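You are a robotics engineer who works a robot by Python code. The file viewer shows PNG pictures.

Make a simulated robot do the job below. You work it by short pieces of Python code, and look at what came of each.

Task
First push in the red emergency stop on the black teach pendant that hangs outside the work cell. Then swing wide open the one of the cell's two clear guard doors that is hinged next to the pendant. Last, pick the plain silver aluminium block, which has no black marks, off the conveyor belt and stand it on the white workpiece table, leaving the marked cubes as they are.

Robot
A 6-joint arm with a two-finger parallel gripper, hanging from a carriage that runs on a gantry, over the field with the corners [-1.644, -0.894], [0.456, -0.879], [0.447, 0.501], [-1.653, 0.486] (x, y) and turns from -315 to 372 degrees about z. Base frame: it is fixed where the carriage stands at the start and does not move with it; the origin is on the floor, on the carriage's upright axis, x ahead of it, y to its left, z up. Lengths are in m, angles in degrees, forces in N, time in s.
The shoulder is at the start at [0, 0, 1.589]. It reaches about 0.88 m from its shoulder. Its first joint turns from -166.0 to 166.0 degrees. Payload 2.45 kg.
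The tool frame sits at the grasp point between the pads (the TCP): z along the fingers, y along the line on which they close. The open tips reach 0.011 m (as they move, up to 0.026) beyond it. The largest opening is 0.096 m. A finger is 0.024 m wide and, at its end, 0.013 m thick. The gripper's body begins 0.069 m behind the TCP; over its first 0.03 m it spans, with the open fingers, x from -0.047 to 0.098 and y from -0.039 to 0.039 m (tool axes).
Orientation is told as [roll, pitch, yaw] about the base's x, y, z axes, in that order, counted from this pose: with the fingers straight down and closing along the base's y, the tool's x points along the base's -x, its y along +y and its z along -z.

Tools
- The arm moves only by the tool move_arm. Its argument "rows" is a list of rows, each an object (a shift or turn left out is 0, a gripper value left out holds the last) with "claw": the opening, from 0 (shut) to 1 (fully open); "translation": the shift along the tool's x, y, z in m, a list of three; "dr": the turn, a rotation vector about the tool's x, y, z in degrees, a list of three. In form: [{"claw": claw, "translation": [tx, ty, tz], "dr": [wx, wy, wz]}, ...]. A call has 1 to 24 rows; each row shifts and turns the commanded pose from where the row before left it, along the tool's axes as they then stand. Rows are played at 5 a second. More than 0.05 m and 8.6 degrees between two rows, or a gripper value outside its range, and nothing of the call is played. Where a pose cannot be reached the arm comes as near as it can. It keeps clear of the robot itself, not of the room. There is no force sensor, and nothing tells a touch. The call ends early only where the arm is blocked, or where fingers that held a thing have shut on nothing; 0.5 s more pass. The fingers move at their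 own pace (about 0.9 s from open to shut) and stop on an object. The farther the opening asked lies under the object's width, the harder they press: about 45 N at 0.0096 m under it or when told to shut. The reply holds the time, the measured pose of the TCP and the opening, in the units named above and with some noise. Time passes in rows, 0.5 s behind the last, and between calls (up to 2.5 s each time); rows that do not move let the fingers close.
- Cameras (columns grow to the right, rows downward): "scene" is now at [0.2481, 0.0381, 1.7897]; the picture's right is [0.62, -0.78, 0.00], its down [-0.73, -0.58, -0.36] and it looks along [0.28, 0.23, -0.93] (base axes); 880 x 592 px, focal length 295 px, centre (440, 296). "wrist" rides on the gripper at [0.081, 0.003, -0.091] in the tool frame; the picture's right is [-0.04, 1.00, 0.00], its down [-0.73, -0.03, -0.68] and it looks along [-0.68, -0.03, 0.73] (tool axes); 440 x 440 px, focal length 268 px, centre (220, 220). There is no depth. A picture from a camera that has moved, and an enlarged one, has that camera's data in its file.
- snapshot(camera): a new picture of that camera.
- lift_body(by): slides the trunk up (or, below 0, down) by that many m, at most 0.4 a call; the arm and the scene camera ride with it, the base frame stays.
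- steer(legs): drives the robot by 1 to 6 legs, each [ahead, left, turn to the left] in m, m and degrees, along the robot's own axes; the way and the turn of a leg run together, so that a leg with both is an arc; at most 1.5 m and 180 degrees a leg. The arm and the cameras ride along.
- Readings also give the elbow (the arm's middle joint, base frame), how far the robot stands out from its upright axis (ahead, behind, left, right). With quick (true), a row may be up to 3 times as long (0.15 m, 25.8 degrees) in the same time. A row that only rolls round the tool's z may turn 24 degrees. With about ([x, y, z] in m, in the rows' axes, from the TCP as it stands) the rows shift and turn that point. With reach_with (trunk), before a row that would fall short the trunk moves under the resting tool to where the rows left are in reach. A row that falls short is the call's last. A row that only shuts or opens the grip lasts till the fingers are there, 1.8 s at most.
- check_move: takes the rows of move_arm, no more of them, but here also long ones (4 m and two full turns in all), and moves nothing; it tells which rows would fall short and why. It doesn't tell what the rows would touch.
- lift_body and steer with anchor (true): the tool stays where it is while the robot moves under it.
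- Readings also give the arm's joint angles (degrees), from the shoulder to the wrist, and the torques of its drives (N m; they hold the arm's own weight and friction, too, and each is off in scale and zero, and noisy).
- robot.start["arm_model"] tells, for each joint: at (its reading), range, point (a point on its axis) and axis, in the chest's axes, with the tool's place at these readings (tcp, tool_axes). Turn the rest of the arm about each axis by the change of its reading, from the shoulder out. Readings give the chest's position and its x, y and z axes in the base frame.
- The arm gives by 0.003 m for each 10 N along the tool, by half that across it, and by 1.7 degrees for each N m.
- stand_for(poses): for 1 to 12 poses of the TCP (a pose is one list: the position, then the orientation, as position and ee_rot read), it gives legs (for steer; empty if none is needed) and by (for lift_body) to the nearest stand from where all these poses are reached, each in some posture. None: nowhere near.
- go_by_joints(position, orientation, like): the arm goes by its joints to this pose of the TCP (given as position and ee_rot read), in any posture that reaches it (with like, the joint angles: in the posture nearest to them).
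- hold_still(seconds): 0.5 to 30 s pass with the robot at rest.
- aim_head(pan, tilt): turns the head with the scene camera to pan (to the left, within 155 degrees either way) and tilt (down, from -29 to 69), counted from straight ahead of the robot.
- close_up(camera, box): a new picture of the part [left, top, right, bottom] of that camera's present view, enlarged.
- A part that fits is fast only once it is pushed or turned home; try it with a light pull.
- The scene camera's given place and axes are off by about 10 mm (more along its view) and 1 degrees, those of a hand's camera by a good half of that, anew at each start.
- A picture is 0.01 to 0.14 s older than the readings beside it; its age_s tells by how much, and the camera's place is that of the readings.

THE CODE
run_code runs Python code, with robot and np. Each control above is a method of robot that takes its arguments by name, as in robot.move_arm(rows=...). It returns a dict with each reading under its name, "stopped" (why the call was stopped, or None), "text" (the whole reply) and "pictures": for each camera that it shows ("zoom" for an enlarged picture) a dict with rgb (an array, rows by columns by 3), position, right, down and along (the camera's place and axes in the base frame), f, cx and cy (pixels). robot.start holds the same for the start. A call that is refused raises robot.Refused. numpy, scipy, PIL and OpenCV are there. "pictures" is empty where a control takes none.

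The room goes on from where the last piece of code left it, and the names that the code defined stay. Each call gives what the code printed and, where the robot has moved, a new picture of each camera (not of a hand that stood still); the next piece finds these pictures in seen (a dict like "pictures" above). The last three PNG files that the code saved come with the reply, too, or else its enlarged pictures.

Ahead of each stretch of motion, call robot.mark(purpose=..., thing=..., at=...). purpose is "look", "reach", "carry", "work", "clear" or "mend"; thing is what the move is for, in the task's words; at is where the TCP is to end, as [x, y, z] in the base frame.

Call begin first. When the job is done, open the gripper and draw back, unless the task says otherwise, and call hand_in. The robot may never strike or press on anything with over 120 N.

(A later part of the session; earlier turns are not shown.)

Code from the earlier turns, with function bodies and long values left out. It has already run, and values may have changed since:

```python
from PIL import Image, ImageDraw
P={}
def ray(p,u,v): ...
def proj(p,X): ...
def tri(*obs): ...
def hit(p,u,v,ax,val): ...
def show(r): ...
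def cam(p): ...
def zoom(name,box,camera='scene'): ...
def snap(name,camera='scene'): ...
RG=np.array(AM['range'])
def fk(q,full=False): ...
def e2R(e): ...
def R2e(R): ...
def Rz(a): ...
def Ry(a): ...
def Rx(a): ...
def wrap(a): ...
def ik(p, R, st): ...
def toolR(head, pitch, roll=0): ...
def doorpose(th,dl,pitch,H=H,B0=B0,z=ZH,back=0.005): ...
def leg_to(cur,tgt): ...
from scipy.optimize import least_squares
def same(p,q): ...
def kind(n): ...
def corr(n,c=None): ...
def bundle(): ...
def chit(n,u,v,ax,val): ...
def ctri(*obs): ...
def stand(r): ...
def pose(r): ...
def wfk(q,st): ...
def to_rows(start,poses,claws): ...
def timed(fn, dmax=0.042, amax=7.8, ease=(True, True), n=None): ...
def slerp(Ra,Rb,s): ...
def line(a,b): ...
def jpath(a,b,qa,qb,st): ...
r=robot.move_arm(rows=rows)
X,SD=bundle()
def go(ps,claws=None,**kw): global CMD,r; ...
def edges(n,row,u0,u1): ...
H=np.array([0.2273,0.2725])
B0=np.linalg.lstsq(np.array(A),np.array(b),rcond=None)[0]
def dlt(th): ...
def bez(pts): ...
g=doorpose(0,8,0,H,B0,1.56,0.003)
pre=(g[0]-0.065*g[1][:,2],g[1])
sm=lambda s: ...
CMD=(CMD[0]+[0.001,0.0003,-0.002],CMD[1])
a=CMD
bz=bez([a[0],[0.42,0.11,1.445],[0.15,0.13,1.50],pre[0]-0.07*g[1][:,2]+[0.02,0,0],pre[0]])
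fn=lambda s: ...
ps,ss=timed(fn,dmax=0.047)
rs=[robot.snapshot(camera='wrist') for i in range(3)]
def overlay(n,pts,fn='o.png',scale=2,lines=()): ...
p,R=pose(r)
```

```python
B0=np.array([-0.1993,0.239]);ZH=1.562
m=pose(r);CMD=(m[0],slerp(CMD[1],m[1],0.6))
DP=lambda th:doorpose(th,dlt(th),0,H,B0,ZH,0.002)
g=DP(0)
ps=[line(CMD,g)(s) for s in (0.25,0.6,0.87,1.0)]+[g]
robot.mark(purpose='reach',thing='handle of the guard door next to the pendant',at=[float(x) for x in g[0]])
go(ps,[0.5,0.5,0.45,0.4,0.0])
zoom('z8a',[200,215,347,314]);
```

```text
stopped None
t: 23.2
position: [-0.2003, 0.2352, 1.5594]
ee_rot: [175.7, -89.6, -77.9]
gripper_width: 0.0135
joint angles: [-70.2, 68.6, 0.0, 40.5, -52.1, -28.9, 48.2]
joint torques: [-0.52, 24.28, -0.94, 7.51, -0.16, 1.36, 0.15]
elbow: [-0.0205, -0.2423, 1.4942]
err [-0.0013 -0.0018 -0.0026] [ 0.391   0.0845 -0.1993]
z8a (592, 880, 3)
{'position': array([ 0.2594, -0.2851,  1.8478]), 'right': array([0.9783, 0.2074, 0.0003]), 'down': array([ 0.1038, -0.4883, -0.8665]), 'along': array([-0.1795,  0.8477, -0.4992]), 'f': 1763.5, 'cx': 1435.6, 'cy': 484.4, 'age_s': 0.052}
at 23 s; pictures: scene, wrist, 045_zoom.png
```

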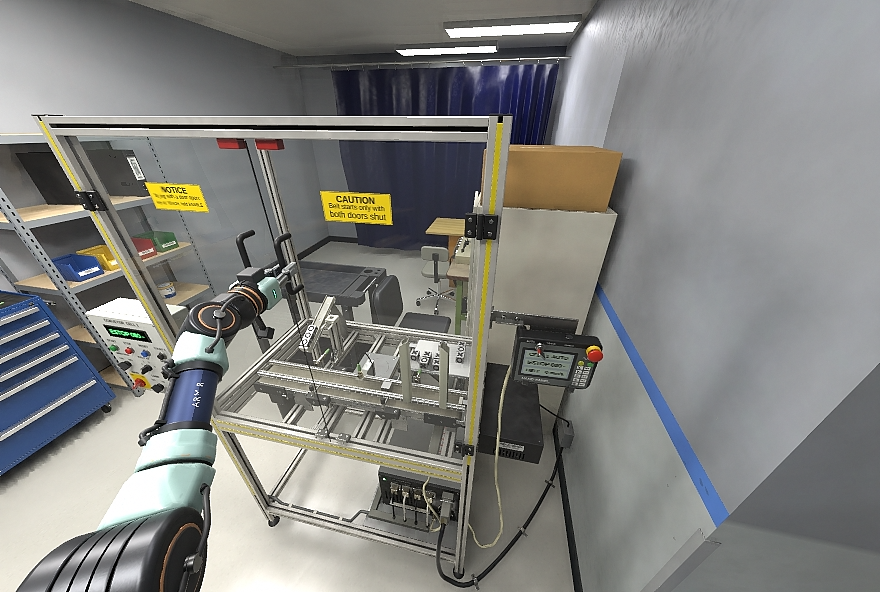

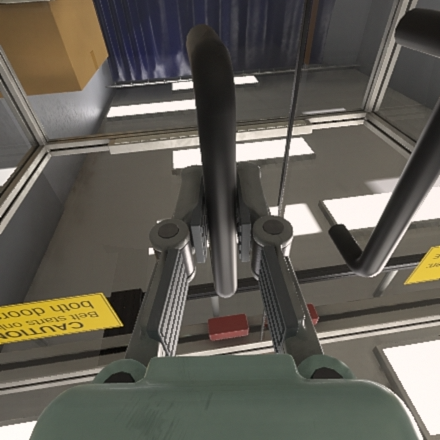

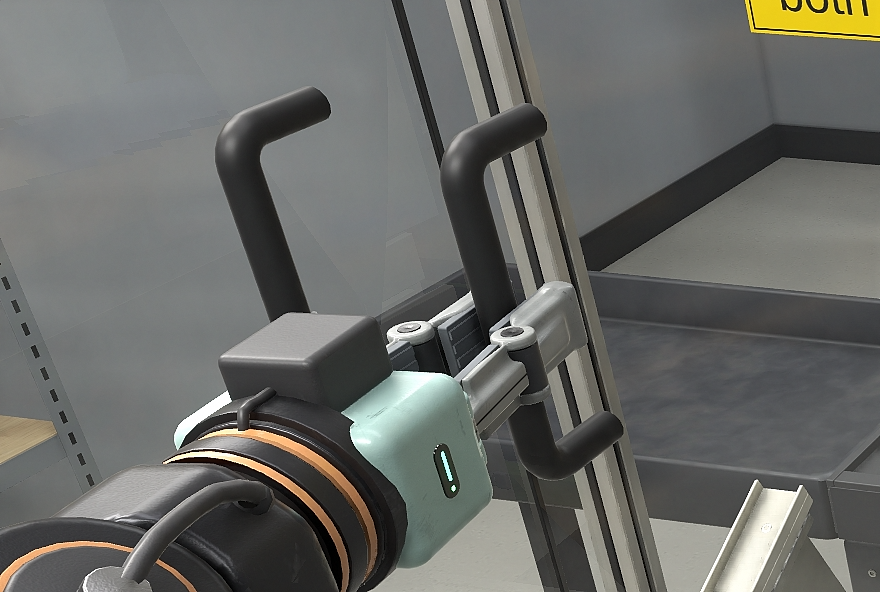

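```python
robot.mark(purpose='work',thing='guard door next to the pendant',at=[float(x) for x in DP(92)[0]])
m=pose(r);CMD=(CMD[0]+[-0.0005,-0.0005,-0.001],slerp(CMD[1],m[1],0.3));ZH=1.5605
go([DP(t) for t in (0.5,1.2,2.0,3.0)])
zoom('z9a',[200,215,347,314]);
```

```text
stopped None
t: 24.3
position: [-0.1977, 0.2155, 1.561]
ee_rot: [9.6, -89.7, 91.4]
gripper_width: 0.0135
joint angles: [-69.9, 62.4, 0.0, 54.3, -36.9, -32.5, 32.5]
joint torques: [0.19, 22.44, -0.5, 6.75, -0.23, 1.44, 0.38]
elbow: [-0.0112, -0.2508, 1.4568]
err [-0.0011  0.0007  0.0005] [-0.2999 -0.0073  0.0012]
z9a (592, 880, 3)
{'position': array([ 0.2593, -0.2852,  1.8478]), 'right': array([0.9782, 0.2077, 0.0003]), 'down': array([ 0.1039, -0.4883, -0.8665]), 'along': array([-0.1798,  0.8476, -0.4992]), 'f': 1763.5, 'cx': 1435.6, 'cy': 484.4, 'age_s': 0.055}
at 24 s; pictures: scene, wrist, 048_zoom.png
```

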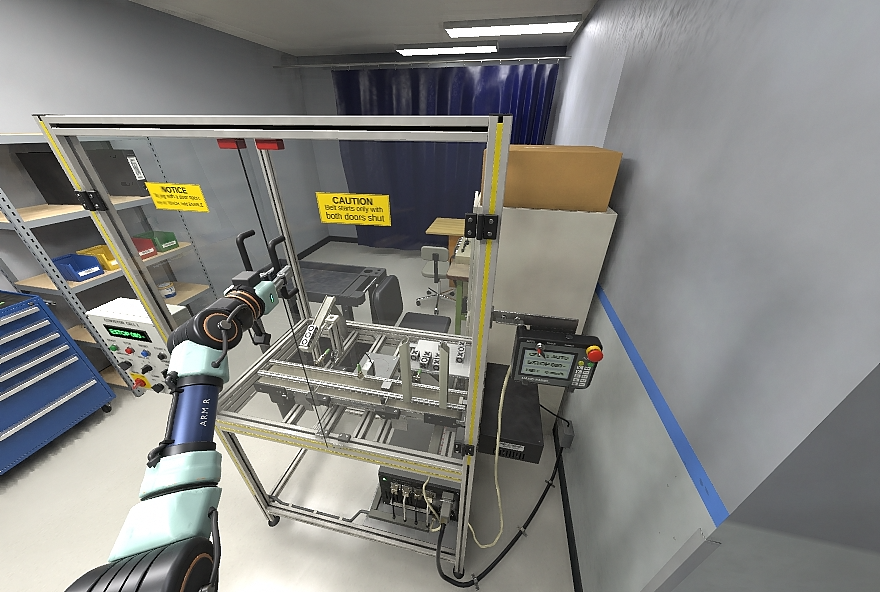

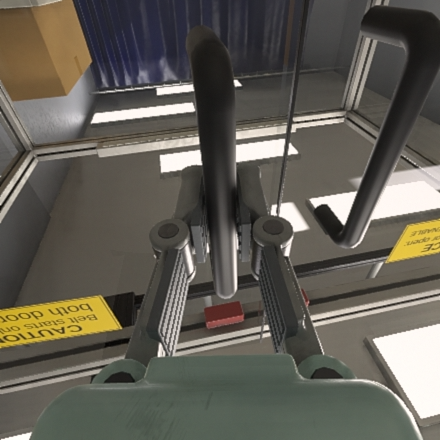

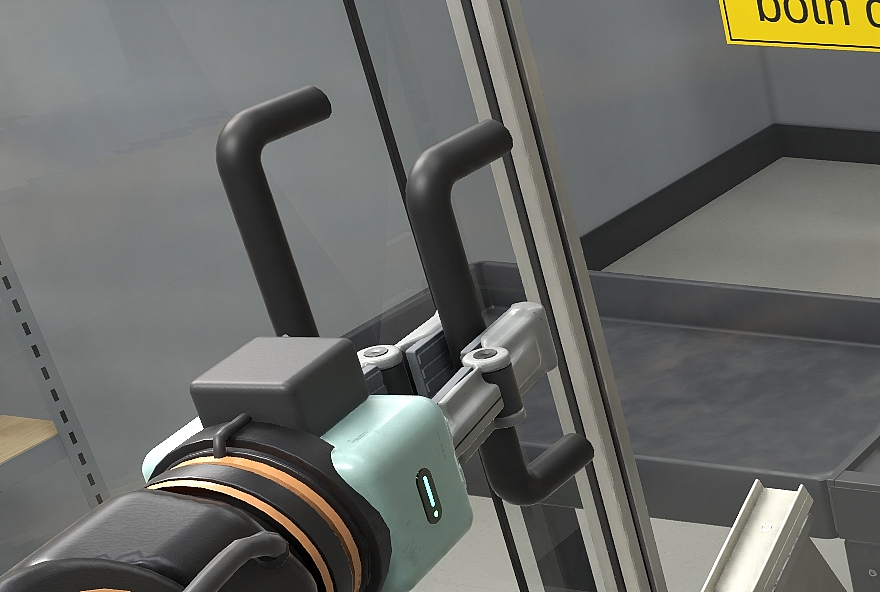

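```python
ps,ss=timed(lambda s:DP(3+s*50),dmax=0.03);print(len(ps))
go(ps);p,R=pose(r);print('radius',np.linalg.norm(p[:2]-H),np.linalg.norm(CMD[0][:2]-H))
```

```text
15
stopped None
t: 27.7
position: [-0.0026, -0.0901, 1.5592]
ee_rot: [10.8, -89.9, 137.0]
gripper_width: 0.0135
joint angles: [-34.4, 26.7, 0.0, 132.7, 65.0, -81.1, -18.5]
joint torques: [0.71, 10.68, -0.76, 4.09, 1.12, 0.22, 0.19]
elbow: [0.1695, -0.3511, 1.2869]
err [-0.0016 -0.0007 -0.0013] [-0.0685 -0.0728  0.4797]
radius 0.429339923603664 0.4279239213235794
at 28 s; pictures: scene, wrist
```

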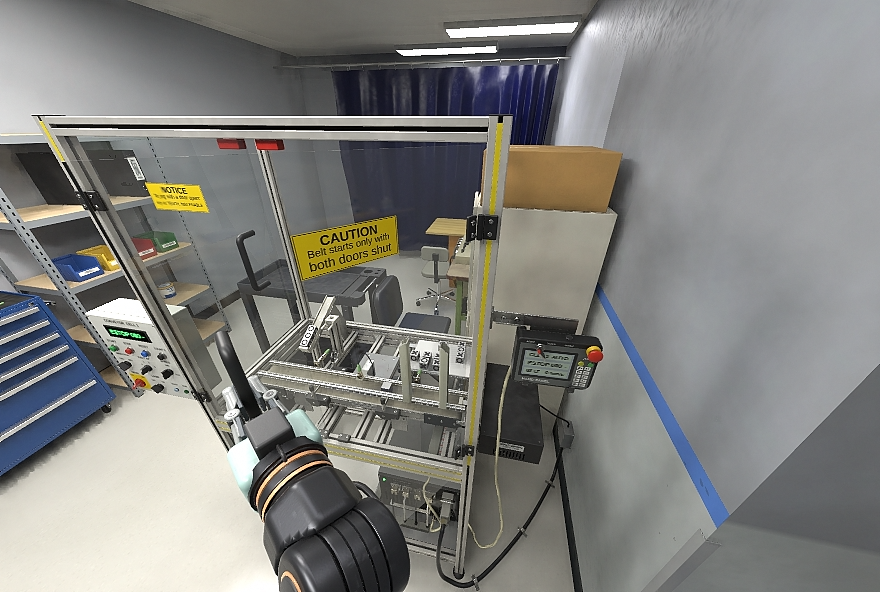

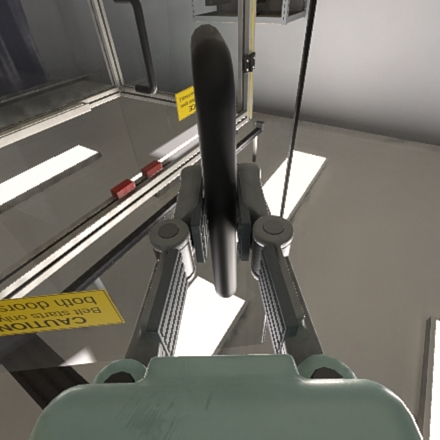

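```python
ths=[54.5,57.5,61.5,65.5,69.5,73.5,77.5,81.3,84.6,87.2,89,90.2,91]
go([DP(t) for t in ths]);p,R=pose(r);print('radius',np.linalg.norm(p[:2]-H),np.linalg.norm(CMD[0][:2]-H))
```

```text
stopped None
t: 30.7
position: [0.2671, -0.1548, 1.5612]
ee_rot: [-149.3, -89.7, -58.3]
gripper_width: 0.0126
joint angles: [7.7, 34.7, 0.0, 114.0, 107.7, -100.2, -29.8]
joint torques: [3.63, 13.13, -0.62, 3.39, 0.36, 0.26, 0.33]
elbow: [0.323, -0.385, 1.3168]
err [-0.0029 -0.0004  0.0007] [0.2558 0.1567 0.4126]
radius 0.42914954270044375 0.42902051405470787
at 31 s; pictures: scene, wrist
```

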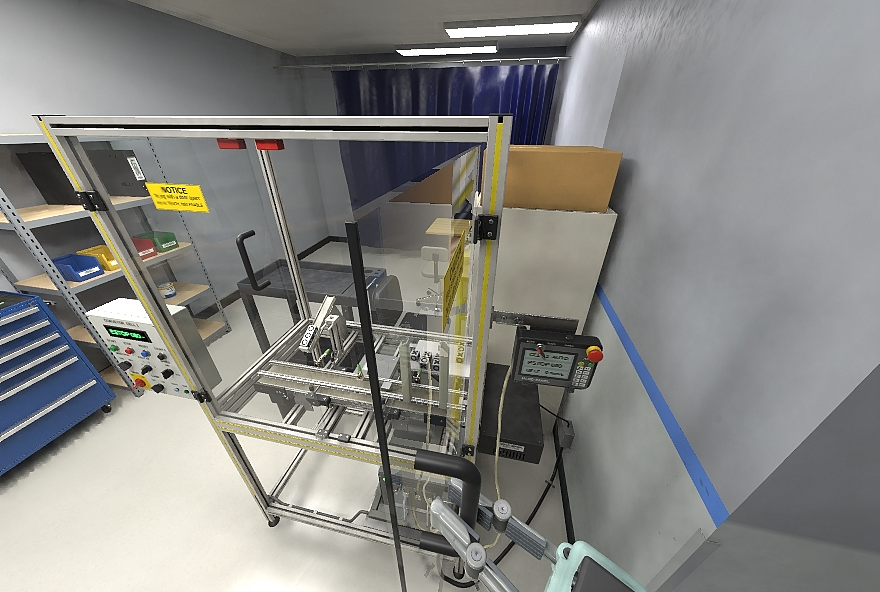

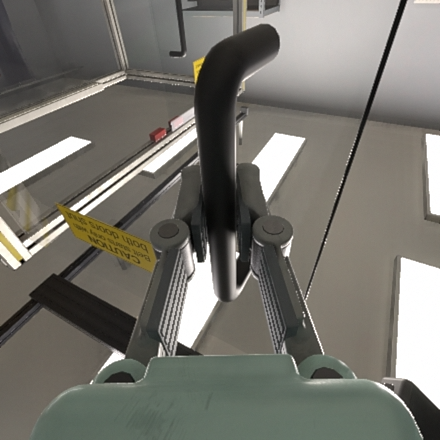

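```python
go([DP(t) for t in (91.8,92.7)]);p,R=pose(r);TH=92.7
if np.linalg.norm(p-CMD[0])<0.005 and r['joint torques'][0]<5 and not r['stopped']:
    go([DP(t) for t in (93.7,94.7,95.4,96)]);TH=96
```

```text
stopped None
t: 31.4
position: [0.2799, -0.153, 1.5608]
ee_rot: [-144.2, -89.8, -63.2]
gripper_width: 0.0126
joint angles: [8.7, 35.8, 0.0, 111.5, 108.4, -101.2, -31.0]
joint torques: [3.6, 13.48, -0.92, 3.73, 0.25, 0.25, 0.32]
elbow: [0.3325, -0.3847, 1.3213]
err [-0.0027 -0.      0.0003] [0.179  0.0892 0.6095]
stopped None
t: 32.4
position: [0.304, -0.1497, 1.5604]
ee_rot: [-140.9, -89.7, -66.4]
gripper_width: 0.0126
joint angles: [10.4, 38.0, 0.0, 106.7, 109.3, -102.9, -33.3]
joint torques: [4.42, 14.1, -1.0, 3.19, 0.46, 0.19, 0.33]
elbow: [0.3409, -0.3836, 1.3356]
err [-0.003  -0.0005 -0.0001] [0.2756 0.1184 0.7055]
at 32 s; pictures: scene, wrist
```

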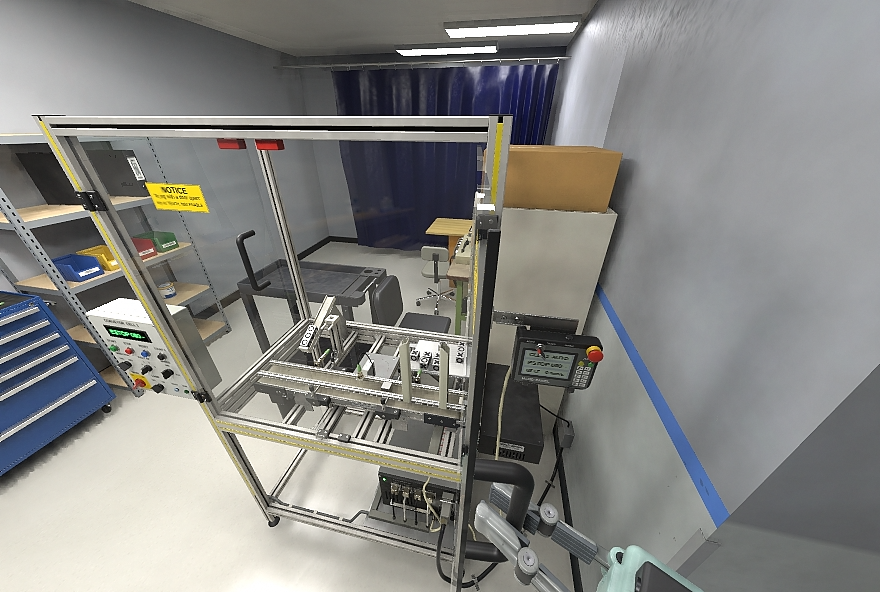

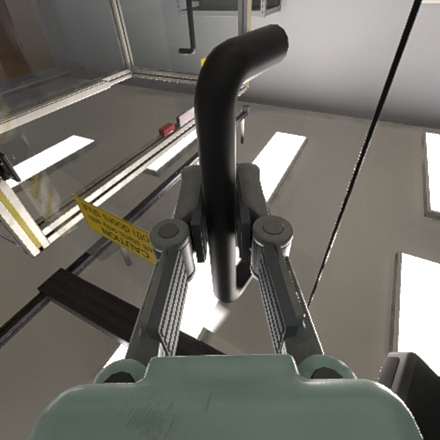

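```python
for n in ('bBL','bBR','bFR','bFL','c1','c2','c3','c7','c8','c9','tBL'): print(n,X[n])
print('postA',ctri(('z1e',184,342),('z3d',383,160)),ctri(('z1e',250,283),('z3d',436,103)),ctri(('z1a',452,471),('z3d',428,492)))
print('postB',ctri(('z1e',519,479),('z3d',678,200)),ctri(('z1e',491,379),('z3d',640,133)),ctri(('z1a',561,524),('z3d',646,531)))
print('sensor1 top',ctri(('z1a',322,324),('z3d',141,264)),'base',ctri(('z1a',326,354),('z3d',153,342)),'loop',ctri(('z1a',342,287),('z3d',176,196)))
print('sensor2',ctri(('z1e',335,366),('z3d',513,295)),ctri(('z1e',294,452),('z3d',488,367)))
print('knob',ctri(('z1a',377,455),('z3d',285,471)),'rod end',ctri(('z1a',395,437),('z3d',317,462)))
print('rail screw',ctri(('z1a',507,476),('z3d',534,481)))
print('back rail end',ctri(('z1a',655,467),('z3d',793,429)),'front rail end',ctri(('z1a',636,527),('z3d',779,510)))
print('white post',ctri(('z1e',64,254),('z3d',235,239)))
print('table',[chit('z1e',u,v,2,0.97) for u,v in ((361,133),(722,260),(661,499),(262,335))])
print('cubes',[chit('z1e',u,v,2,1.004) for u,v in ((317,242),(369,314),(394,266),(445,345),(462,294),(502,204),(606,314),(618,272),(628,230))])
print('block foot',chit('z1e',127,494,1,X['bFR'][1]),chit('z3d',344,408,1,X['bBR'][1]))
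zoom('z10',[335,320,482,419]);
Image.fromarray(P['z1a']['rgb']).crop((280,270,680,560)).resize((1200,870),Image.LANCZOS).save('a.png')
Image.fromarray(P['z10']['rgb']).crop((100,180,560,560)).resize((1150,950),Image.LANCZOS).save('b.png')
```

```text
bBL [-0.1211  0.5012  0.9742]
bBR [-0.0874  0.5006  0.9752]
bFR [-0.087   0.4673  0.9754]
bFL [-0.1206  0.468   0.974 ]
c1 [-0.0405  0.6598  1.0043]
c2 [0.0127 0.6202 1.0069]
c3 [0.0131 0.6654 1.0024]
c7 [0.1485 0.7622 1.0043]
c8 [0.1513 0.7231 1.0069]
c9 [0.1527 0.6895 1.0042]
tBL [-0.0593  0.7916  0.9691]
postA (array([-0.0173,  0.4263,  1.2269]), [0.0001, 0.0001]) (array([0.0028, 0.4576, 1.2456]), [0.0009, 0.0009]) (array([-0.004 ,  0.4285,  0.9669]), [0.0015, 0.0015])
postB (array([0.145 , 0.4288, 1.2276]), [0.0004, 0.0004]) (array([0.1191, 0.4589, 1.2444]), [0.0007, 0.0007]) (array([0.132 , 0.4281, 0.9685]), [0.0004, 0.0004])
sensor1 top (array([-0.2071,  0.4823,  1.0625]), [0.0018, 0.0018]) base (array([-0.2084,  0.4808,  0.9965]), [0.0006, 0.0006]) loop (array([-0.2048,  0.5297,  1.0798]), [0.0001, 0.0001])
sensor2 (array([0.0029, 0.5921, 0.9789]), [0.0004, 0.0004]) (array([0.0033, 0.5271, 0.9758]), [0.001, 0.001])
knob (array([-0.08  ,  0.3926,  1.0063]), [0.0008, 0.0008]) rod end (array([-0.0823,  0.4365,  0.9651]), [0.001, 0.001])
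rail screw (array([0.0567, 0.4514, 0.9664]), [0.001, 0.001])
back rail end (array([0.2086, 0.544 , 0.9503]), [0.0029, 0.0029]) front rail end (array([0.2079, 0.461 , 0.9686]), [0.0004, 0.0004])
white post (array([-0.1909,  0.5753,  1.0057]), [0.0005, 0.0005])
table [array([-0.0591,  0.791 ,  0.97  ]), array([0.2141, 0.7936, 0.97  ]), array([0.2169, 0.5993, 0.97  ]), array([-0.0526,  0.5977,  0.97  ])]
cubes [array([-0.0407,  0.6599,  1.004 ]), array([0.0126, 0.6222, 1.004 ]), array([0.0138, 0.6645, 1.004 ]), array([0.0653, 0.6219, 1.004 ]), array([0.0624, 0.6633, 1.004 ]), array([0.0633, 0.746 , 1.004 ]), array([0.1525, 0.6897, 1.004 ]), array([0.1512, 0.7254, 1.004 ]), array([0.1486, 0.7625, 1.004 ])]
block foot [-0.085   0.4673  0.953 ] [-0.0886  0.5006  0.9438]
z10 (592, 880, 3)
{'position': array([ 0.2592, -0.2849,  1.8479]), 'right': array([0.9782, 0.2075, 0.0001]), 'down': array([ 0.1036, -0.4879, -0.8667]), 'along': array([-0.1799,  0.8479, -0.4988]), 'f': 1763.5, 'cx': 628.4, 'cy': -143.5, 'age_s': 0.039}
at 32 s; pictures: a.png, b.png
```

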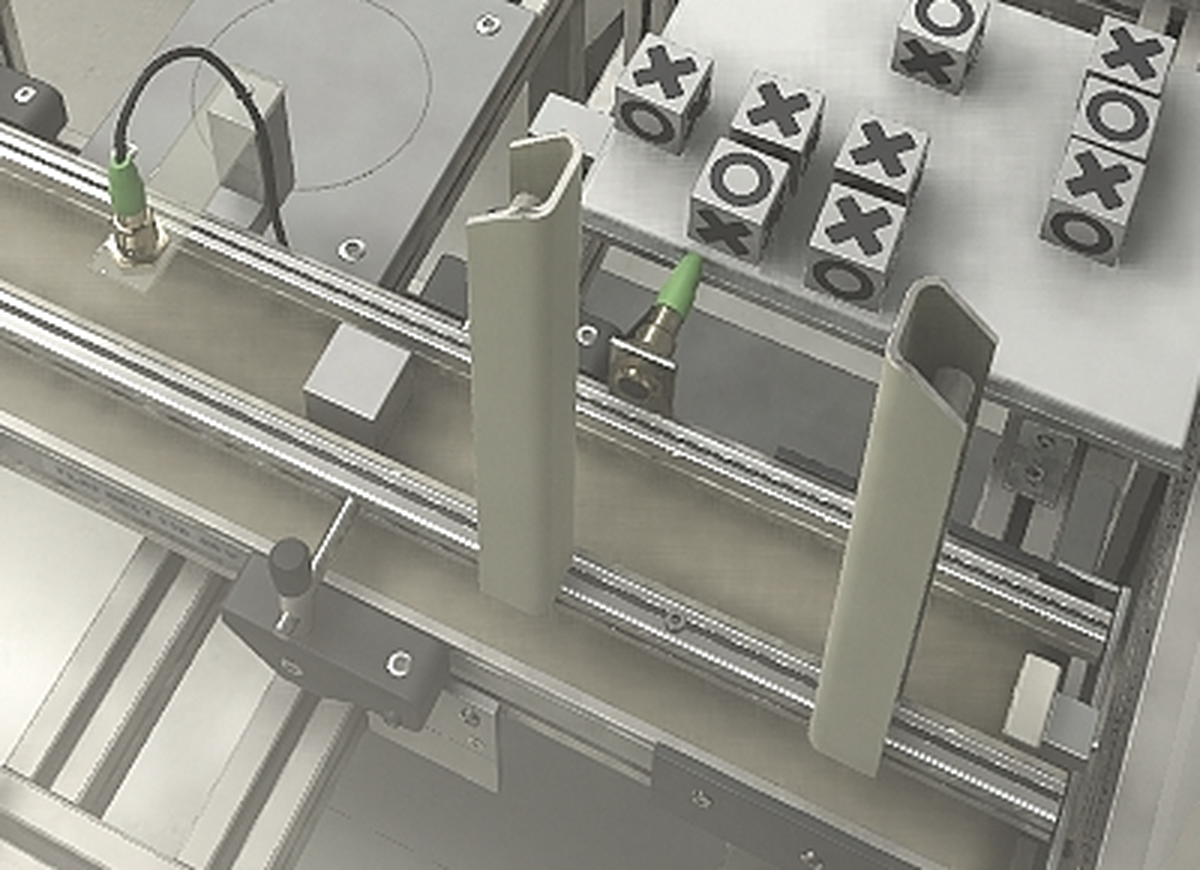

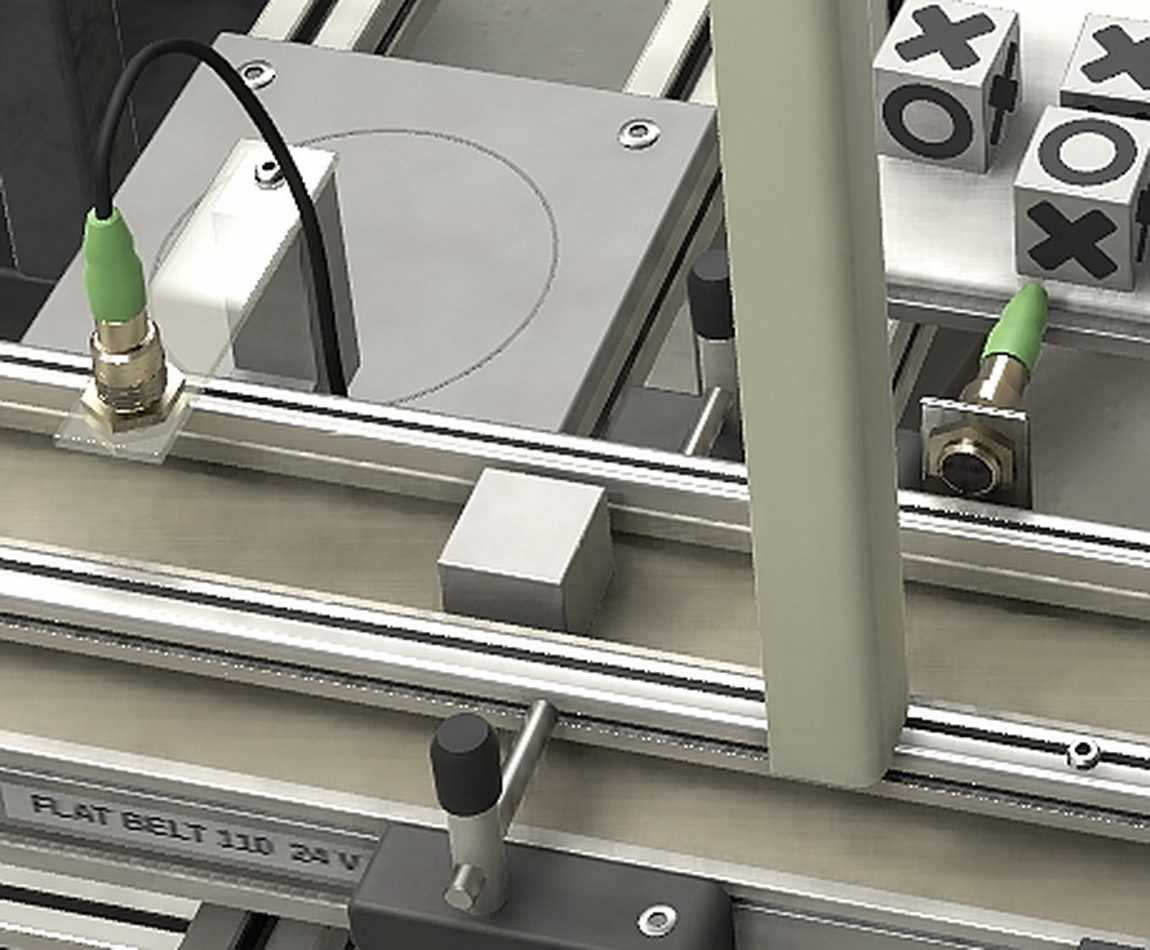

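```python
for u,v in ((0,320),(60,358),(123,407),(150,432),(162,455),(152,505),(130,590),(210,545),(233,585)):
    o,d=ray(corr('s1'),u,v);t=-(o[:2]@d[:2])/(d[:2]@d[:2]);q=o+t*d;print((u,v),round(np.linalg.norm(q[:2]),3),q)
# arm half widths at the start, from s0
for nm,u,v,z in (('elbow L',455,385,1.42),('elbow L2',492,350,1.43),('elbow R',553,400,1.42),('cable',562,385,1.42),('cable2',540,437,1.42),('wrist L',665,162,1.52),('wrist R',722,192,1.52),('wcable',707,224,1.51),('upper L',420,455,1.46),('upper R',476,490,1.46)):
    print(nm,Rz(3.35)@chit('s0',u,v,2,z))
PIT=78
G=(np.array([-0.104,0.482,0.977]),toolR(90,PIT));PL=(np.array([-0.021,0.738,1.007]),toolR(80,PIT))
for sx,sy in ((-0.2,0.10),(-0.195,0.12),(-0.19,0.135)):
  for sz in (1.42,1.45,1.48):
    s2=[sx,sy,-10,sz];o=[]
    for T in (G,(G[0]+[0,-0.015,0.075],G[1]),(G[0]+[0.01,0.04,0.095],G[1]),(PL[0]+[0,0,0.06],PL[1]),PL):
        s=[a for a in ik(*T,s2) if a[1][5]<0];o.append((float(s[0][0]),int(s[0][1][3]),int(s[0][1][5])) if s else None)
    print(s2,o)
```

```text
(0, 320) 0.091 [-0.0008  0.0911  1.7475]
(60, 358) 0.092 [-0.0003  0.0921  1.7247]
(123, 407) 0.091 [-0.0009  0.091   1.6865]
(150, 432) 0.089 [-0.0019  0.089   1.662 ]
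(162, 455) 0.084 [-0.0043  0.0838  1.6402]
(152, 505) 0.063 [-0.0105  0.0625  1.6072]
(130, 590) 0.027 [-0.0095  0.025   1.5657]
(210, 545) 0.056 [-0.0115  0.0547  1.5223]
(233, 585) 0.038 [-0.0113  0.0358  1.4462]
elbow L [0.2877 0.051  1.42  ]
elbow L2 [0.3474 0.0445 1.43  ]
elbow R [ 0.3521 -0.0448  1.42  ]
cable [ 0.3734 -0.0432  1.42  ]
cable2 [ 0.3097 -0.0563  1.42  ]
wrist L [0.635  0.0324 1.52  ]
wrist R [ 0.6372 -0.0356  1.52  ]
wcable [ 0.597  -0.0446  1.51  ]
upper L [0.2115 0.0324 1.46  ]
upper R [ 0.2258 -0.0268  1.46  ]
[-0.2, 0.1, -10, 1.42] [(6.1, 115, -108), (-9.0, 125, -123), (-8.8, 116, -123), (23.7, 47, -91), (34.6, 37, -80)]
[-0.2, 0.1, -10, 1.45] [(11.7, 111, -103), (-3.1, 122, -118), (-3.5, 113, -118), (28.7, 43, -86), (25.0, 26, -72)]
[-0.2, 0.1, -10, 1.48] [(17.3, 107, -97), (2.7, 119, -112), (1.8, 110, -113), (34.6, 37, -80), None]
[-0.195, 0.12, -10, 1.42] [(5.4, 119, -109), (-10.0, 129, -125), (-10.4, 120, -125), (18.6, 57, -96), (28.3, 49, -86)]
[-0.195, 0.12, -10, 1.45] [(11.1, 115, -103), (-3.9, 126, -118), (-5.0, 118, -119), (23.2, 54, -91), (34.0, 44, -80)]
[-0.195, 0.12, -10, 1.48] [(16.8, 110, -98), (2.1, 123, -112), (0.5, 115, -114), (28.3, 49, -86), (33.7, 35, -73)]
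[-0.19, 0.135, -10, 1.42] [(5.0, 121, -109), (-10.7, 132, -125), (-11.6, 123, -126), (15.4, 64, -99), (24.7, 57, -90)]
[-0.19, 0.135, -10, 1.45] [(10.9, 117, -104), (-4.4, 129, -119), (-5.9, 121, -120), (19.8, 61, -95), (30.0, 52, -85)]
[-0.19, 0.135, -10, 1.48] [(16.6, 113, -98), (1.8, 126, -113), (-0.3, 118, -115), (24.7, 57, -90), (36.0, 46, -79)]
at 32 s; pictures: none, as the robot has not moved
```

```python
st=stand(r);ST2=[-0.195,0.12,-10,1.48]
def spheres(q,st,op=0.06):
    p,R,pts=fk(q,True);C=Rz(st[2]);o=np.array([st[0],st[1],st[3]]);e=pts[3];w=pts[5];S=[]
    for t in np.linspace(0,1,8): S.append((e*t,0.052,'upper'));S.append((e+(w-e)*t,0.056-0.01*t,'fore'))
    for t in (0.095,0.13,0.17): S.append((p-R[:,2]*t,0.05,'hand'))
    S.append((p+R@[0.082,0,-0.097],0.028,'cam'))
    for s in (-1,1):
        for z,x,rr in ((0.014,0.006,0.012),(-0.02,0.012,0.016),(-0.05,0.004,0.016)): S.append((p+R@[0,s*(op/2+x),z],rr,'finger'))
    S+= [(np.array([0,0,0.13]),0.094,'trunk'),(np.array([0,0,0.35]),0.094,'trunk'),(np.array([0.2,0,0.27]),0.145,'head')]
    return [(C@a+o,b,c) for a,b,c in S]
BOX=dict(ldoor=([-0.75,0.278,0.8],[-0.247,0.288,1.88]),lhandle=([-0.302,0.23,1.495],[-0.286,0.28,1.64]),top=([-0.75,0.278,1.80],[0.27,0.33,1.88]),rpost=([0.22,0.265,0],[0.27,0.33,1.88]),
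 postA=([-0.02,0.424,0.95],[0.013,0.462,1.247]),postB=([0.114,0.424,0.95],[0.147,0.462,1.247]),sens1=([-0.22,0.47,0.95],[-0.19,0.58,1.09]),knob=([-0.089,0.384,0.9],[-0.071,0.402,1.008]),knob2=([-0.089,0.57,0.9],[-0.071,0.6,1.008]))
def clear(q,st,op=0.06,ang=95.6):
    best={}
    for c,rad,nm in spheres(q,st,op):
        cd=Rz(-ang)@(c-np.r_[H,0])+np.r_[H,0]
        for k,(lo,hi),cc in [(k,v,c) for k,v in BOX.items()]+[('door',([-0.247,0.279,0.86],[0.227,0.288,1.83]),cd),('handle',([-0.207,0.231,1.495],[-0.192,0.28,1.64]),cd)]:
            d=np.linalg.norm(cc-np.clip(cc,lo,hi))-rad
            if d<best.get((k,nm),9):best[k,nm]=d
    return [(k[0],k[1],round(float(d),3)) for k,d in sorted(best.items(),key=lambda x:x[1])]
def ikq(T,st): return [a for a in ik(*T,st) if a[1][5]<0][0][1]
PRE=(np.array([-0.108,0.445,1.075]),toolR(88,70))
qc=ikq(PRE,ST2);print('carry q',qc,clear(qc,ST2)[:4])
m=pose(r);a=(m[0]+[0.001,0,0],slerp(CMD[1],m[1],0.5));CMDn=a
b=(a[0]-0.05*a[1][:,2],a[1]);qb=ikq(b,st);print(qb)
q1=np.array([20,10,0,128,90,-100,-25.]);q2=np.array([5,-28,0,135,10,-112,-10.]);q3=np.array([-45,-25,0,128,0,-112,0.])
qz=bez([qb,q1,q2,q3,qc])
for s in np.linspace(0,1,15):
    q=qz(s);print(q.round(),wfk(q,st)[0],[x for x in clear(q,st,0.04) if x[1]!='head'][:2])
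for T in (G,PL): print(clear(ikq(T,ST2),ST2)[:7])
```

```text
carry q [ -81.3027   -5.6416    0.      133.7943    5.9597 -108.8378  -13.8168] [('postA', 'finger', 0.03), ('sens1', 'finger', 0.034), ('postA', 'hand', 0.04), ('lhandle', 'trunk', 0.049)]
[  16.0675   40.733     0.      101.267   113.2563 -107.0028  -34.5447]
[  16.   41.    0.  101.  113. -107.  -35.] [ 0.3492 -0.173   1.5604] [('handle', 'finger', 0.025), ('door', 'finger', 0.046)]
[  17.   32.    0.  108.  105. -106.  -32.] [ 0.3389 -0.1701  1.5055] [('handle', 'finger', 0.015), ('door', 'finger', 0.035)]
[  16.   23.    0.  114.   94. -105.  -29.] [ 0.3248 -0.1651  1.442 ] [('door', 'finger', 0.02), ('handle', 'finger', 0.039)]
[  14.   14.    0.  119.   82. -105.  -25.] [ 0.3056 -0.1646  1.3738] [('door', 'finger', 0.001), ('door', 'hand', 0.055)]
[  10.    6.    0.  123.   70. -106.  -22.] [ 0.2804 -0.1732  1.3058] [('door', 'finger', -0.016), ('door', 'hand', 0.028)]
[   5.   -1.    0.  126.   57. -107.  -19.] [ 0.2508 -0.1925  1.2436] [('door', 'finger', -0.012), ('door', 'hand', 0.011)]
[  -1.   -7.    0.  128.   45. -108.  -16.] [ 0.22   -0.2205  1.1917] [('door', 'finger', 0.011), ('door', 'hand', 0.016)]
[  -8.  -12.    0.  129.   34. -108.  -13.] [ 0.1918 -0.252   1.1526] [('door', 'hand', 0.038), ('door', 'finger', 0.049)]
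[ -17.  -16.    0.  130.   24. -109.  -11.] [ 0.1679 -0.2808  1.1265] [('door', 'hand', 0.065), ('door', 'fore', 0.08)]
[ -27.  -17.    0.  131.   17. -110.   -9.] [ 0.1469 -0.3009  1.112 ] [('door', 'hand', 0.086), ('door', 'fore', 0.089)]
[ -37.  -18.    0.  131.   11. -110.   -8.] [ 0.124  -0.3093  1.1071] [('door', 'hand', 0.107), ('door', 'fore', 0.107)]
[ -48.  -17.    0.  131.    7. -110.   -8.] [ 0.0927 -0.3071  1.1108] [('door', 'hand', 0.135), ('door', 'fore', 0.135)]
[ -59.  -14.    0.  132.    5. -110.   -9.] [ 0.0476 -0.2996  1.1231] [('door', 'hand', 0.172), ('door', 'fore', 0.173)]
[ -71.  -11.    0.  132.    5. -110.  -11.] [-0.0131 -0.295   1.146 ] [('door', 'fore', 0.218), ('door', 'hand', 0.219)]
[ -81.   -6.    0.  134.    6. -109.  -14.] [-0.0862 -0.3016  1.1822] [('door', 'fore', 0.255), ('door', 'trunk', 0.261)]
[('knob', 'cam', 0.021), ('sens1', 'finger', 0.028), ('postA', 'finger', 0.029), ('postA', 'hand', 0.034), ('sens1', 'hand', 0.036), ('knob', 'hand', 0.038), ('postA', 'fore', 0.038)]
[('postA', 'fore', 0.022), ('ldoor', 'upper', 0.043), ('lhandle', 'trunk', 0.049), ('postA', 'upper', 0.049), ('top', 'head', 0.054), ('top', 'trunk', 0.064), ('knob2', 'cam', 0.064)]
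at 32 s; pictures: none, as the robot has not moved
```

```python
from scipy.optimize import minimize
import time
IDX=[0,1,3,4,5,6]
Ed=(Rz(95.6)@np.array([-0.247-H[0],0.2835-H[1],0]))[:2]+H;Hb=(Rz(95.6)@np.r_[B0-H,0])[:2]+H;print(Ed,Hb)
def dseg(c,a,b):
    t=np.clip((c-a)@(b-a)/((b-a)@(b-a)),0,1);return np.linalg.norm(c-a-t[:,None]*(b-a),axis=1)
def mk(x):
    Q=[qb]
    for v in x.reshape(-1,6):
        q=np.zeros(7);q[IDX]=v;Q.append(q)
    return bez(Q+[qc])
SS=np.linspace(0,1,17)
def resid(x):
    qz=mk(x);Q=np.array([qz(s) for s in SS]);res=list((np.diff(Q,axis=0)*[1,1,0,1,.4,.5,.3]).ravel()/10)
    for s,q in zip(SS[1:-1],Q[1:-1]):
        S=spheres(q,st,0.045)[:-3];c=np.array([a[0][:2] for a in S]);rad=np.array([a[1] for a in S])
        d=min((dseg(c,H,Ed)-rad-0.004).min(),(np.linalg.norm(c-Hb,axis=1)-rad-0.008).min())
        res.append(max(0,min(0.06,0.025+s*0.2)-d)*200)
        res+=list(np.maximum(0,5-np.minimum(q-RG[:,0],RG[:,1]-q)[IDX]))
    return np.array(res)
t=time.time();sol=least_squares(resid,np.r_[[25,10,135,90,-95,-25],[15,-45,140,10,-110,-10],[-40,-25,130,0,-110,0]].astype(float),max_nfev=15);print(time.time()-t)
qz=mk(sol.x)
for s in np.linspace(0,1,15):
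    q=qz(s);print(q.round(),wfk(q,st)[0],[x for x in clear(q,st,0.04) if x[1]!='head'][:2])
```

```text
[ 0.2626 -0.2006] [ 0.3023 -0.1488]
0.8217847347259521
[  16.   41.    0.  101.  113. -107.  -35.] [ 0.3492 -0.173   1.5604] [('handle', 'finger', 0.025), ('door', 'finger', 0.046)]
[  26.   24.    0.  109.   99. -109.  -37.] [ 0.3907 -0.2095  1.4335] [('door', 'finger', 0.084), ('handle', 'finger', 0.087)]
[  31.   10.    0.  115.   86. -110.  -38.] [ 0.3839 -0.2417  1.3358] [('door', 'finger', 0.085), ('door', 'hand', 0.155)]
[  32.   -1.    0.  121.   74. -110.  -38.] [ 0.352  -0.2633  1.2661] [('door', 'finger', 0.069), ('door', 'hand', 0.138)]
[  28.   -9.    0.  126.   62. -110.  -37.] [ 0.3119 -0.2776  1.2194] [('door', 'finger', 0.061), ('door', 'hand', 0.119)]
[  22.  -14.    0.  131.   52. -110.  -34.] [ 0.2742 -0.2876  1.1904] [('door', 'finger', 0.069), ('door', 'hand', 0.104)]
[  13.  -17.    0.  134.   43. -110.  -31.] [ 0.2433 -0.2925  1.1747] [('door', 'finger', 0.071), ('door', 'hand', 0.092)]
[   2.  -17.    0.  137.   35. -110.  -28.] [ 0.2178 -0.2899  1.169 ] [('door', 'finger', 0.071), ('door', 'hand', 0.079)]
[  -9.  -16.    0.  138.   28. -110.  -25.] [ 0.1925 -0.2784  1.171 ] [('door', 'hand', 0.067), ('door', 'finger', 0.068)]
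[ -22.  -14.    0.  139.   22. -110.  -21.] [ 0.1609 -0.2604  1.1785] [('door', 'hand', 0.065), ('door', 'finger', 0.068)]
[ -35.  -11.    0.  139.   17. -110.  -18.] [ 0.1185 -0.2421  1.1889] [('door', 'hand', 0.085), ('door', 'fore', 0.094)]
[ -47.   -8.    0.  139.   13. -110.  -16.] [ 0.0655 -0.2318  1.199 ] [('door', 'hand', 0.122), ('door', 'fore', 0.124)]
[ -60.   -5.    0.  137.   10. -110.  -14.] [ 0.0073 -0.2362  1.2045] [('door', 'fore', 0.17), ('door', 'hand', 0.172)]
[ -71.   -4.    0.  136.    7. -110.  -13.] [-0.0471 -0.2595  1.2006] [('door', 'fore', 0.218), ('door', 'hand', 0.225)]
[ -81.   -6.    0.  134.    6. -109.  -14.] [-0.0862 -0.3016  1.1822] [('door', 'fore', 0.255), ('door', 'trunk', 0.261)]
at 32 s; pictures: none, as the robot has not moved
```

```python
CMD=CMDn
ps=[a]+[line(a,b)(s) for s in (0.2,0.6,1.0)]
robot.mark(purpose='clear',thing='handle of the guard door next to the pendant',at=[float(x) for x in b[0]])
go(ps,[0.27,0.32,0.4,0.42])
```

```text
stopped None
t: 34.7
position: [0.348, -0.1735, 1.5601]
ee_rot: [-157.6, -89.8, -50.3]
gripper_width: 0.0397
joint angles: [16.2, 40.2, 0.0, 102.0, 113.1, -106.8, -34.4]
joint torques: [2.48, 15.57, -0.86, 3.99, 0.91, 1.08, 0.16]
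elbow: [0.3644, -0.3924, 1.3404]
err [-0.0013 -0.0006 -0.0002] [ 0.0158  0.0688 -0.2472]
at 35 s; pictures: scene, wrist
```

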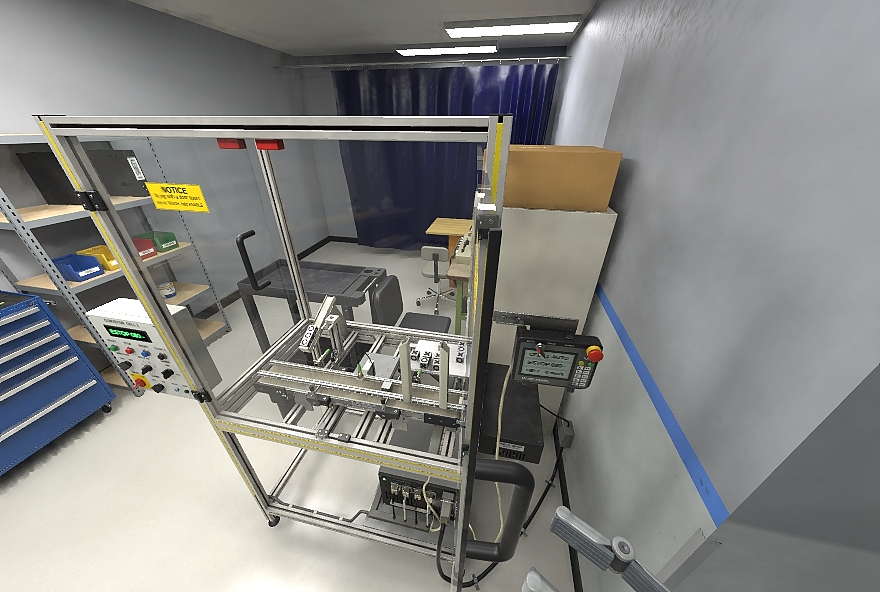

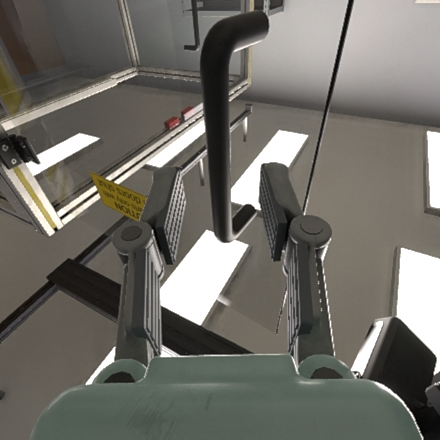

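```python
A=wfk(qb,st)
def fn(s):
    p,R=wfk(qz(s),st);return p+(CMD[0]-A[0])*(1-s),R@slerp(A[1].T@CMD[1],np.eye(3),s)
ps,ss=timed(fn,dmax=0.048,amax=8.3);print(len(ps))
cl=[0.42+0.2*np.clip((s-0.65)/0.3,0,1) for s in ss]
print(robot.check_move(rows=to_rows(CMD,ps,cl)[:24])['text'])
ST2=[-0.2,0.12,-10,1.48]
way=[st[:3],[-0.09,-0.40,25],[-0.185,-0.12,-3],ST2[:3]]
legs=[leg_to(np.array(u),v) for u,v in zip(way,way[1:])];print(legs)
def along_leg(c,l,s):
    th=np.radians(l[2])*s+1e-9;V=np.array([[np.sin(th),-(1-np.cos(th))],[1-np.cos(th),np.sin(th)]])/th
    d=Rz(c[2])[:2,:2]@V@(np.array(l[:2])*s);return [c[0]+d[0],c[1]+d[1],c[2]+l[2]*s]
for c,l in zip(way,legs):
    for s in (0.15,0.35,0.6,0.8,1):
        u=along_leg(c,l,s)+[1.589];print(np.round(u,3),wfk(qc,u)[0],clear(qc,u)[:2])
```

```text
21
every row is in reach
[[-0.10736499268864588, 0.259817876503728, -24.88779014638147], [-0.040227164345345866, 0.29591832255144684, -28.0], [-0.042098526474894364, 0.2369065082770875, -7.0]]
[ 0.112 -0.526 46.155  1.589] [-0.1099 -0.2726  1.184 ] [('door', 'head', 0.038), ('handle', 'head', 0.166)]
[ 0.06  -0.503 41.177  1.589] [-0.1385 -0.2316  1.184 ] [('door', 'head', 0.034), ('handle', 'head', 0.163)]
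[-0.001 -0.468 34.955  1.589] [-0.169  -0.1771  1.184 ] [('door', 'head', 0.037), ('handle', 'head', 0.164)]
[-0.047 -0.436 29.978  1.589] [-0.1891 -0.1313  1.184 ] [('door', 'head', 0.046), ('handle', 'head', 0.167)]
[-0.09  -0.4   25.     1.589] [-0.2051 -0.0839  1.184 ] [('door', 'head', 0.059), ('handle', 'head', 0.173)]
[-0.113 -0.361 20.8    1.589] [-0.2045 -0.0378  1.184 ] [('door', 'head', 0.062), ('handle', 'head', 0.172)]
[-0.139 -0.308 15.2    1.589] [-0.1984  0.0234  1.184 ] [('door', 'head', 0.068), ('handle', 'head', 0.172)]
[-0.164 -0.237  8.2    1.589] [-0.1825  0.0985  1.184 ] [('door', 'head', 0.08), ('ldoor', 'hand', 0.173)]
[-0.177 -0.179  2.6    1.589] [-0.1632  0.1569  1.184 ] [('door', 'head', 0.088), ('ldoor', 'finger', 0.12)]
[-0.185 -0.12  -3.     1.589] [-0.1383  0.2131  1.184 ] [('ldoor', 'finger', 0.084), ('door', 'head', 0.092)]
[-0.189 -0.084 -4.05   1.589] [-0.1363  0.2481  1.184 ] [('ldoor', 'finger', 0.064), ('ldoor', 'hand', 0.079)]
[-0.194 -0.036 -5.45   1.589] [-0.1327  0.2946  1.184 ] [('ldoor', 'finger', 0.057), ('ldoor', 'hand', 0.067)]
[-0.198  0.024 -7.2    1.589] [-0.1265  0.3526  1.184 ] [('ldoor', 'fore', 0.07), ('ldoor', 'hand', 0.071)]
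[-0.199  0.072 -8.6    1.589] [-0.1203  0.3989  1.184 ] [('postA', 'finger', 0.051), ('ldoor', 'fore', 0.058)]
[ -0.2     0.12  -10.      1.589] [-0.113  0.445  1.184] [('postA', 'finger', 0.035), ('ldoor', 'fore', 0.046)]
at 35 s; pictures: scene, wrist
```

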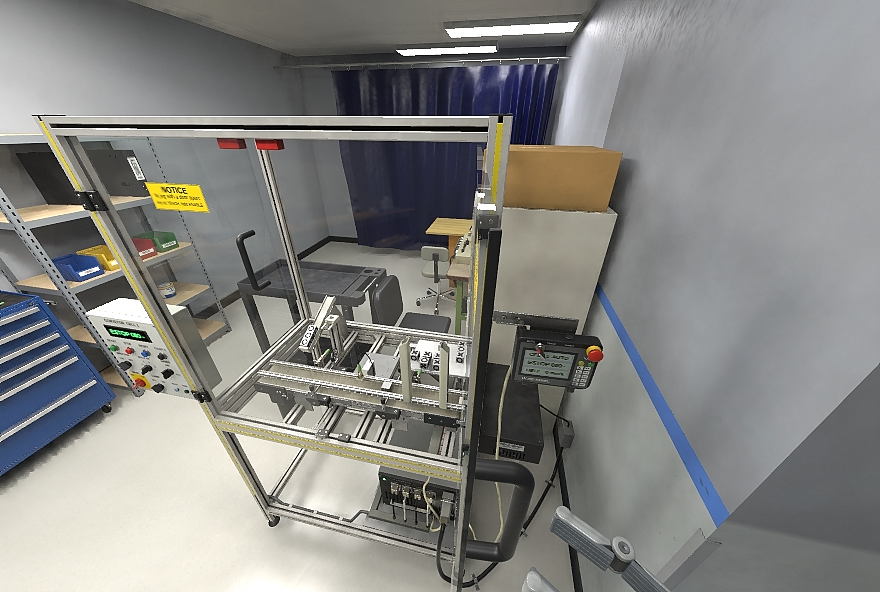

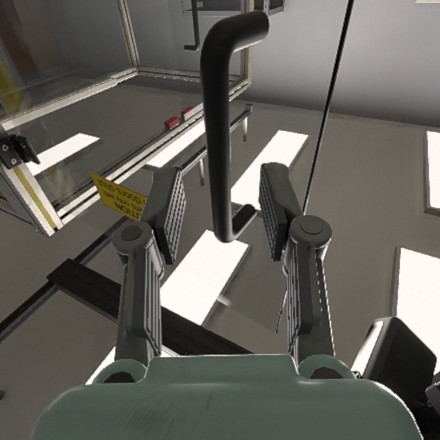

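```python
robot.mark(purpose='reach',thing='plain silver aluminium block',at=[-0.104,0.482,0.977])
go(ps,cl)
if not r['stopped'] and np.abs(np.array(r['joint angles'])-qc).max()<4:
    way=[stand(r)[:3],[-0.09,-0.42,20],[-0.185,-0.12,-3]]
    r=robot.steer(legs=[leg_to(np.array(u),v) for u,v in zip(way,way[1:])]);show(r)
    if not r['stopped']:
        r=robot.aim_head(pan=108,tilt=58);print(stand(r))
```

```text
stopped None
t: 39.3
position: [-0.0873, -0.3024, 1.1794]
ee_rot: [-0.4, -19.9, 147.6]
gripper_width: 0.0587
joint angles: [-82.2, -6.0, 0.0, 133.3, 5.0, -108.0, -13.1]
joint torques: [2.97, 4.39, -0.63, 6.2, 0.21, 0.27, 0.13]
elbow: [0.1509, -0.5377, 1.2339]
err [-0.0011 -0.0008 -0.0028] [ 0.2591 -0.2824 -0.422 ]
t: 43.0
position: [-0.1329, 0.2103, 1.1799]
ee_rot: [0.0, -20.0, 94.4]
gripper_width: 0.0587
joint angles: [-81.8, -6.0, 0.0, 133.3, 5.7, -107.9, -13.3]
joint torques: [2.3, 4.35, -0.58, 6.15, 0.13, 0.3, 0.18]
elbow: [-0.182, -0.1244, 1.2341]
trunk travel left (down, up): [-0.542, 0.06]
robot x, y, heading: [-0.1835, -0.1219, -3.1]
stands out: [0.345, 0.094, 0.36, 0.094]
chest position: [-0.1805, -0.123, 1.5881]
chest axes: [[0.9984, -0.0563, 0.0], [0.0563, 0.9984, 0.0], [0.0, 0.0, 1.0]]
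head pan, tilt: [52.1, 29.9]
[-0.1806, -0.1226, np.float64(-3.2389447668129594), 1.5881]
at 45 s; pictures: scene, wrist
```

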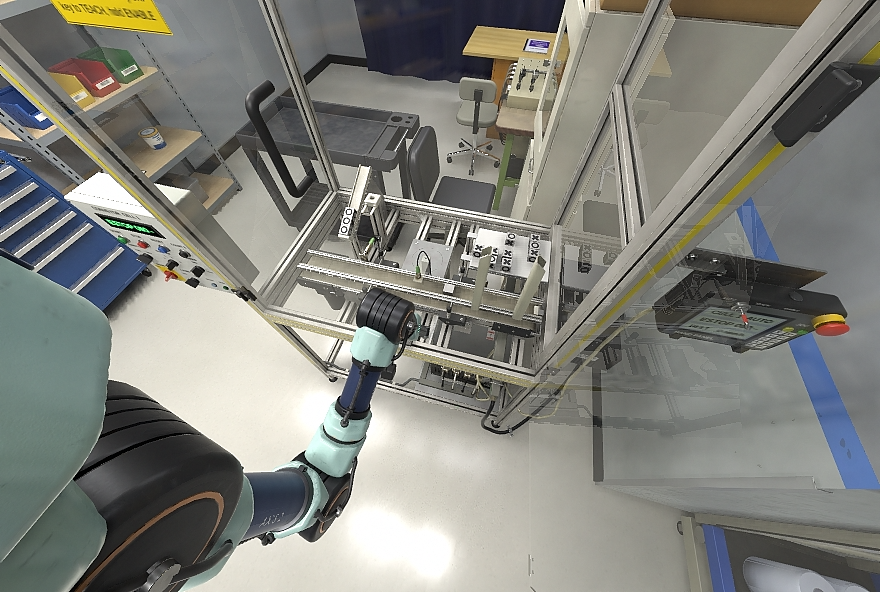

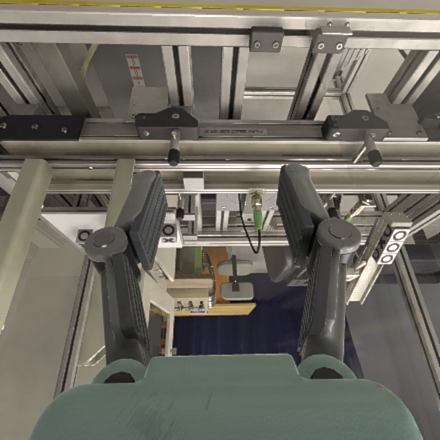

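```python
P['s11']=seen['scene'];P['w11']=seen['wrist'];show(r)
zoom('z11',[405,215,552,314]);zoom('v11',[110,90,290,270],'wrist');
```

```text
t: 44.7
position: [-0.133, 0.2107, 1.1799]
ee_rot: [0.0, -20.0, 94.3]
gripper_width: 0.0587
joint angles: [-81.8, -6.0, 0.0, 133.3, 5.7, -107.9, -13.3]
joint torques: [2.46, 4.58, -0.79, 6.22, 0.2, 0.23, 0.16]
elbow: [-0.182, -0.1244, 1.2341]
trunk travel left (down, up): [-0.542, 0.06]
robot x, y, heading: [-0.1836, -0.1215, -3.1]
stands out: [0.304, 0.094, 0.36, 0.094]
chest position: [-0.1806, -0.1226, 1.5881]
chest axes: [[0.9984, -0.0565, 0.0], [0.0565, 0.9984, 0.0], [0.0, 0.0, 1.0]]
head pan, tilt: [108.0, 58.0]
z11 (592, 880, 3)
{'position': array([-0.001 , -0.06  ,  1.8027]), 'right': array([0.967 , 0.2548, 0.    ]), 'down': array([ 0.2161, -0.8201, -0.5299]), 'along': array([-0.135 ,  0.5124, -0.8481]), 'f': 1763.5, 'cx': 209.8, 'cy': 484.4, 'age_s': 0.047}
v11 (440, 440, 3)
{'position': array([-0.1297,  0.1036,  1.237 ]), 'right': array([-0.9991, -0.0391,  0.0138]), 'down': array([-0.0058,  0.4589,  0.8884]), 'along': array([-0.0411,  0.8876, -0.4588]), 'f': 654.2, 'cx': 268.9, 'cy': 317.8, 'age_s': 0.049}
at 45 s; pictures: 066_zoom.png, 067_zoom.png
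```

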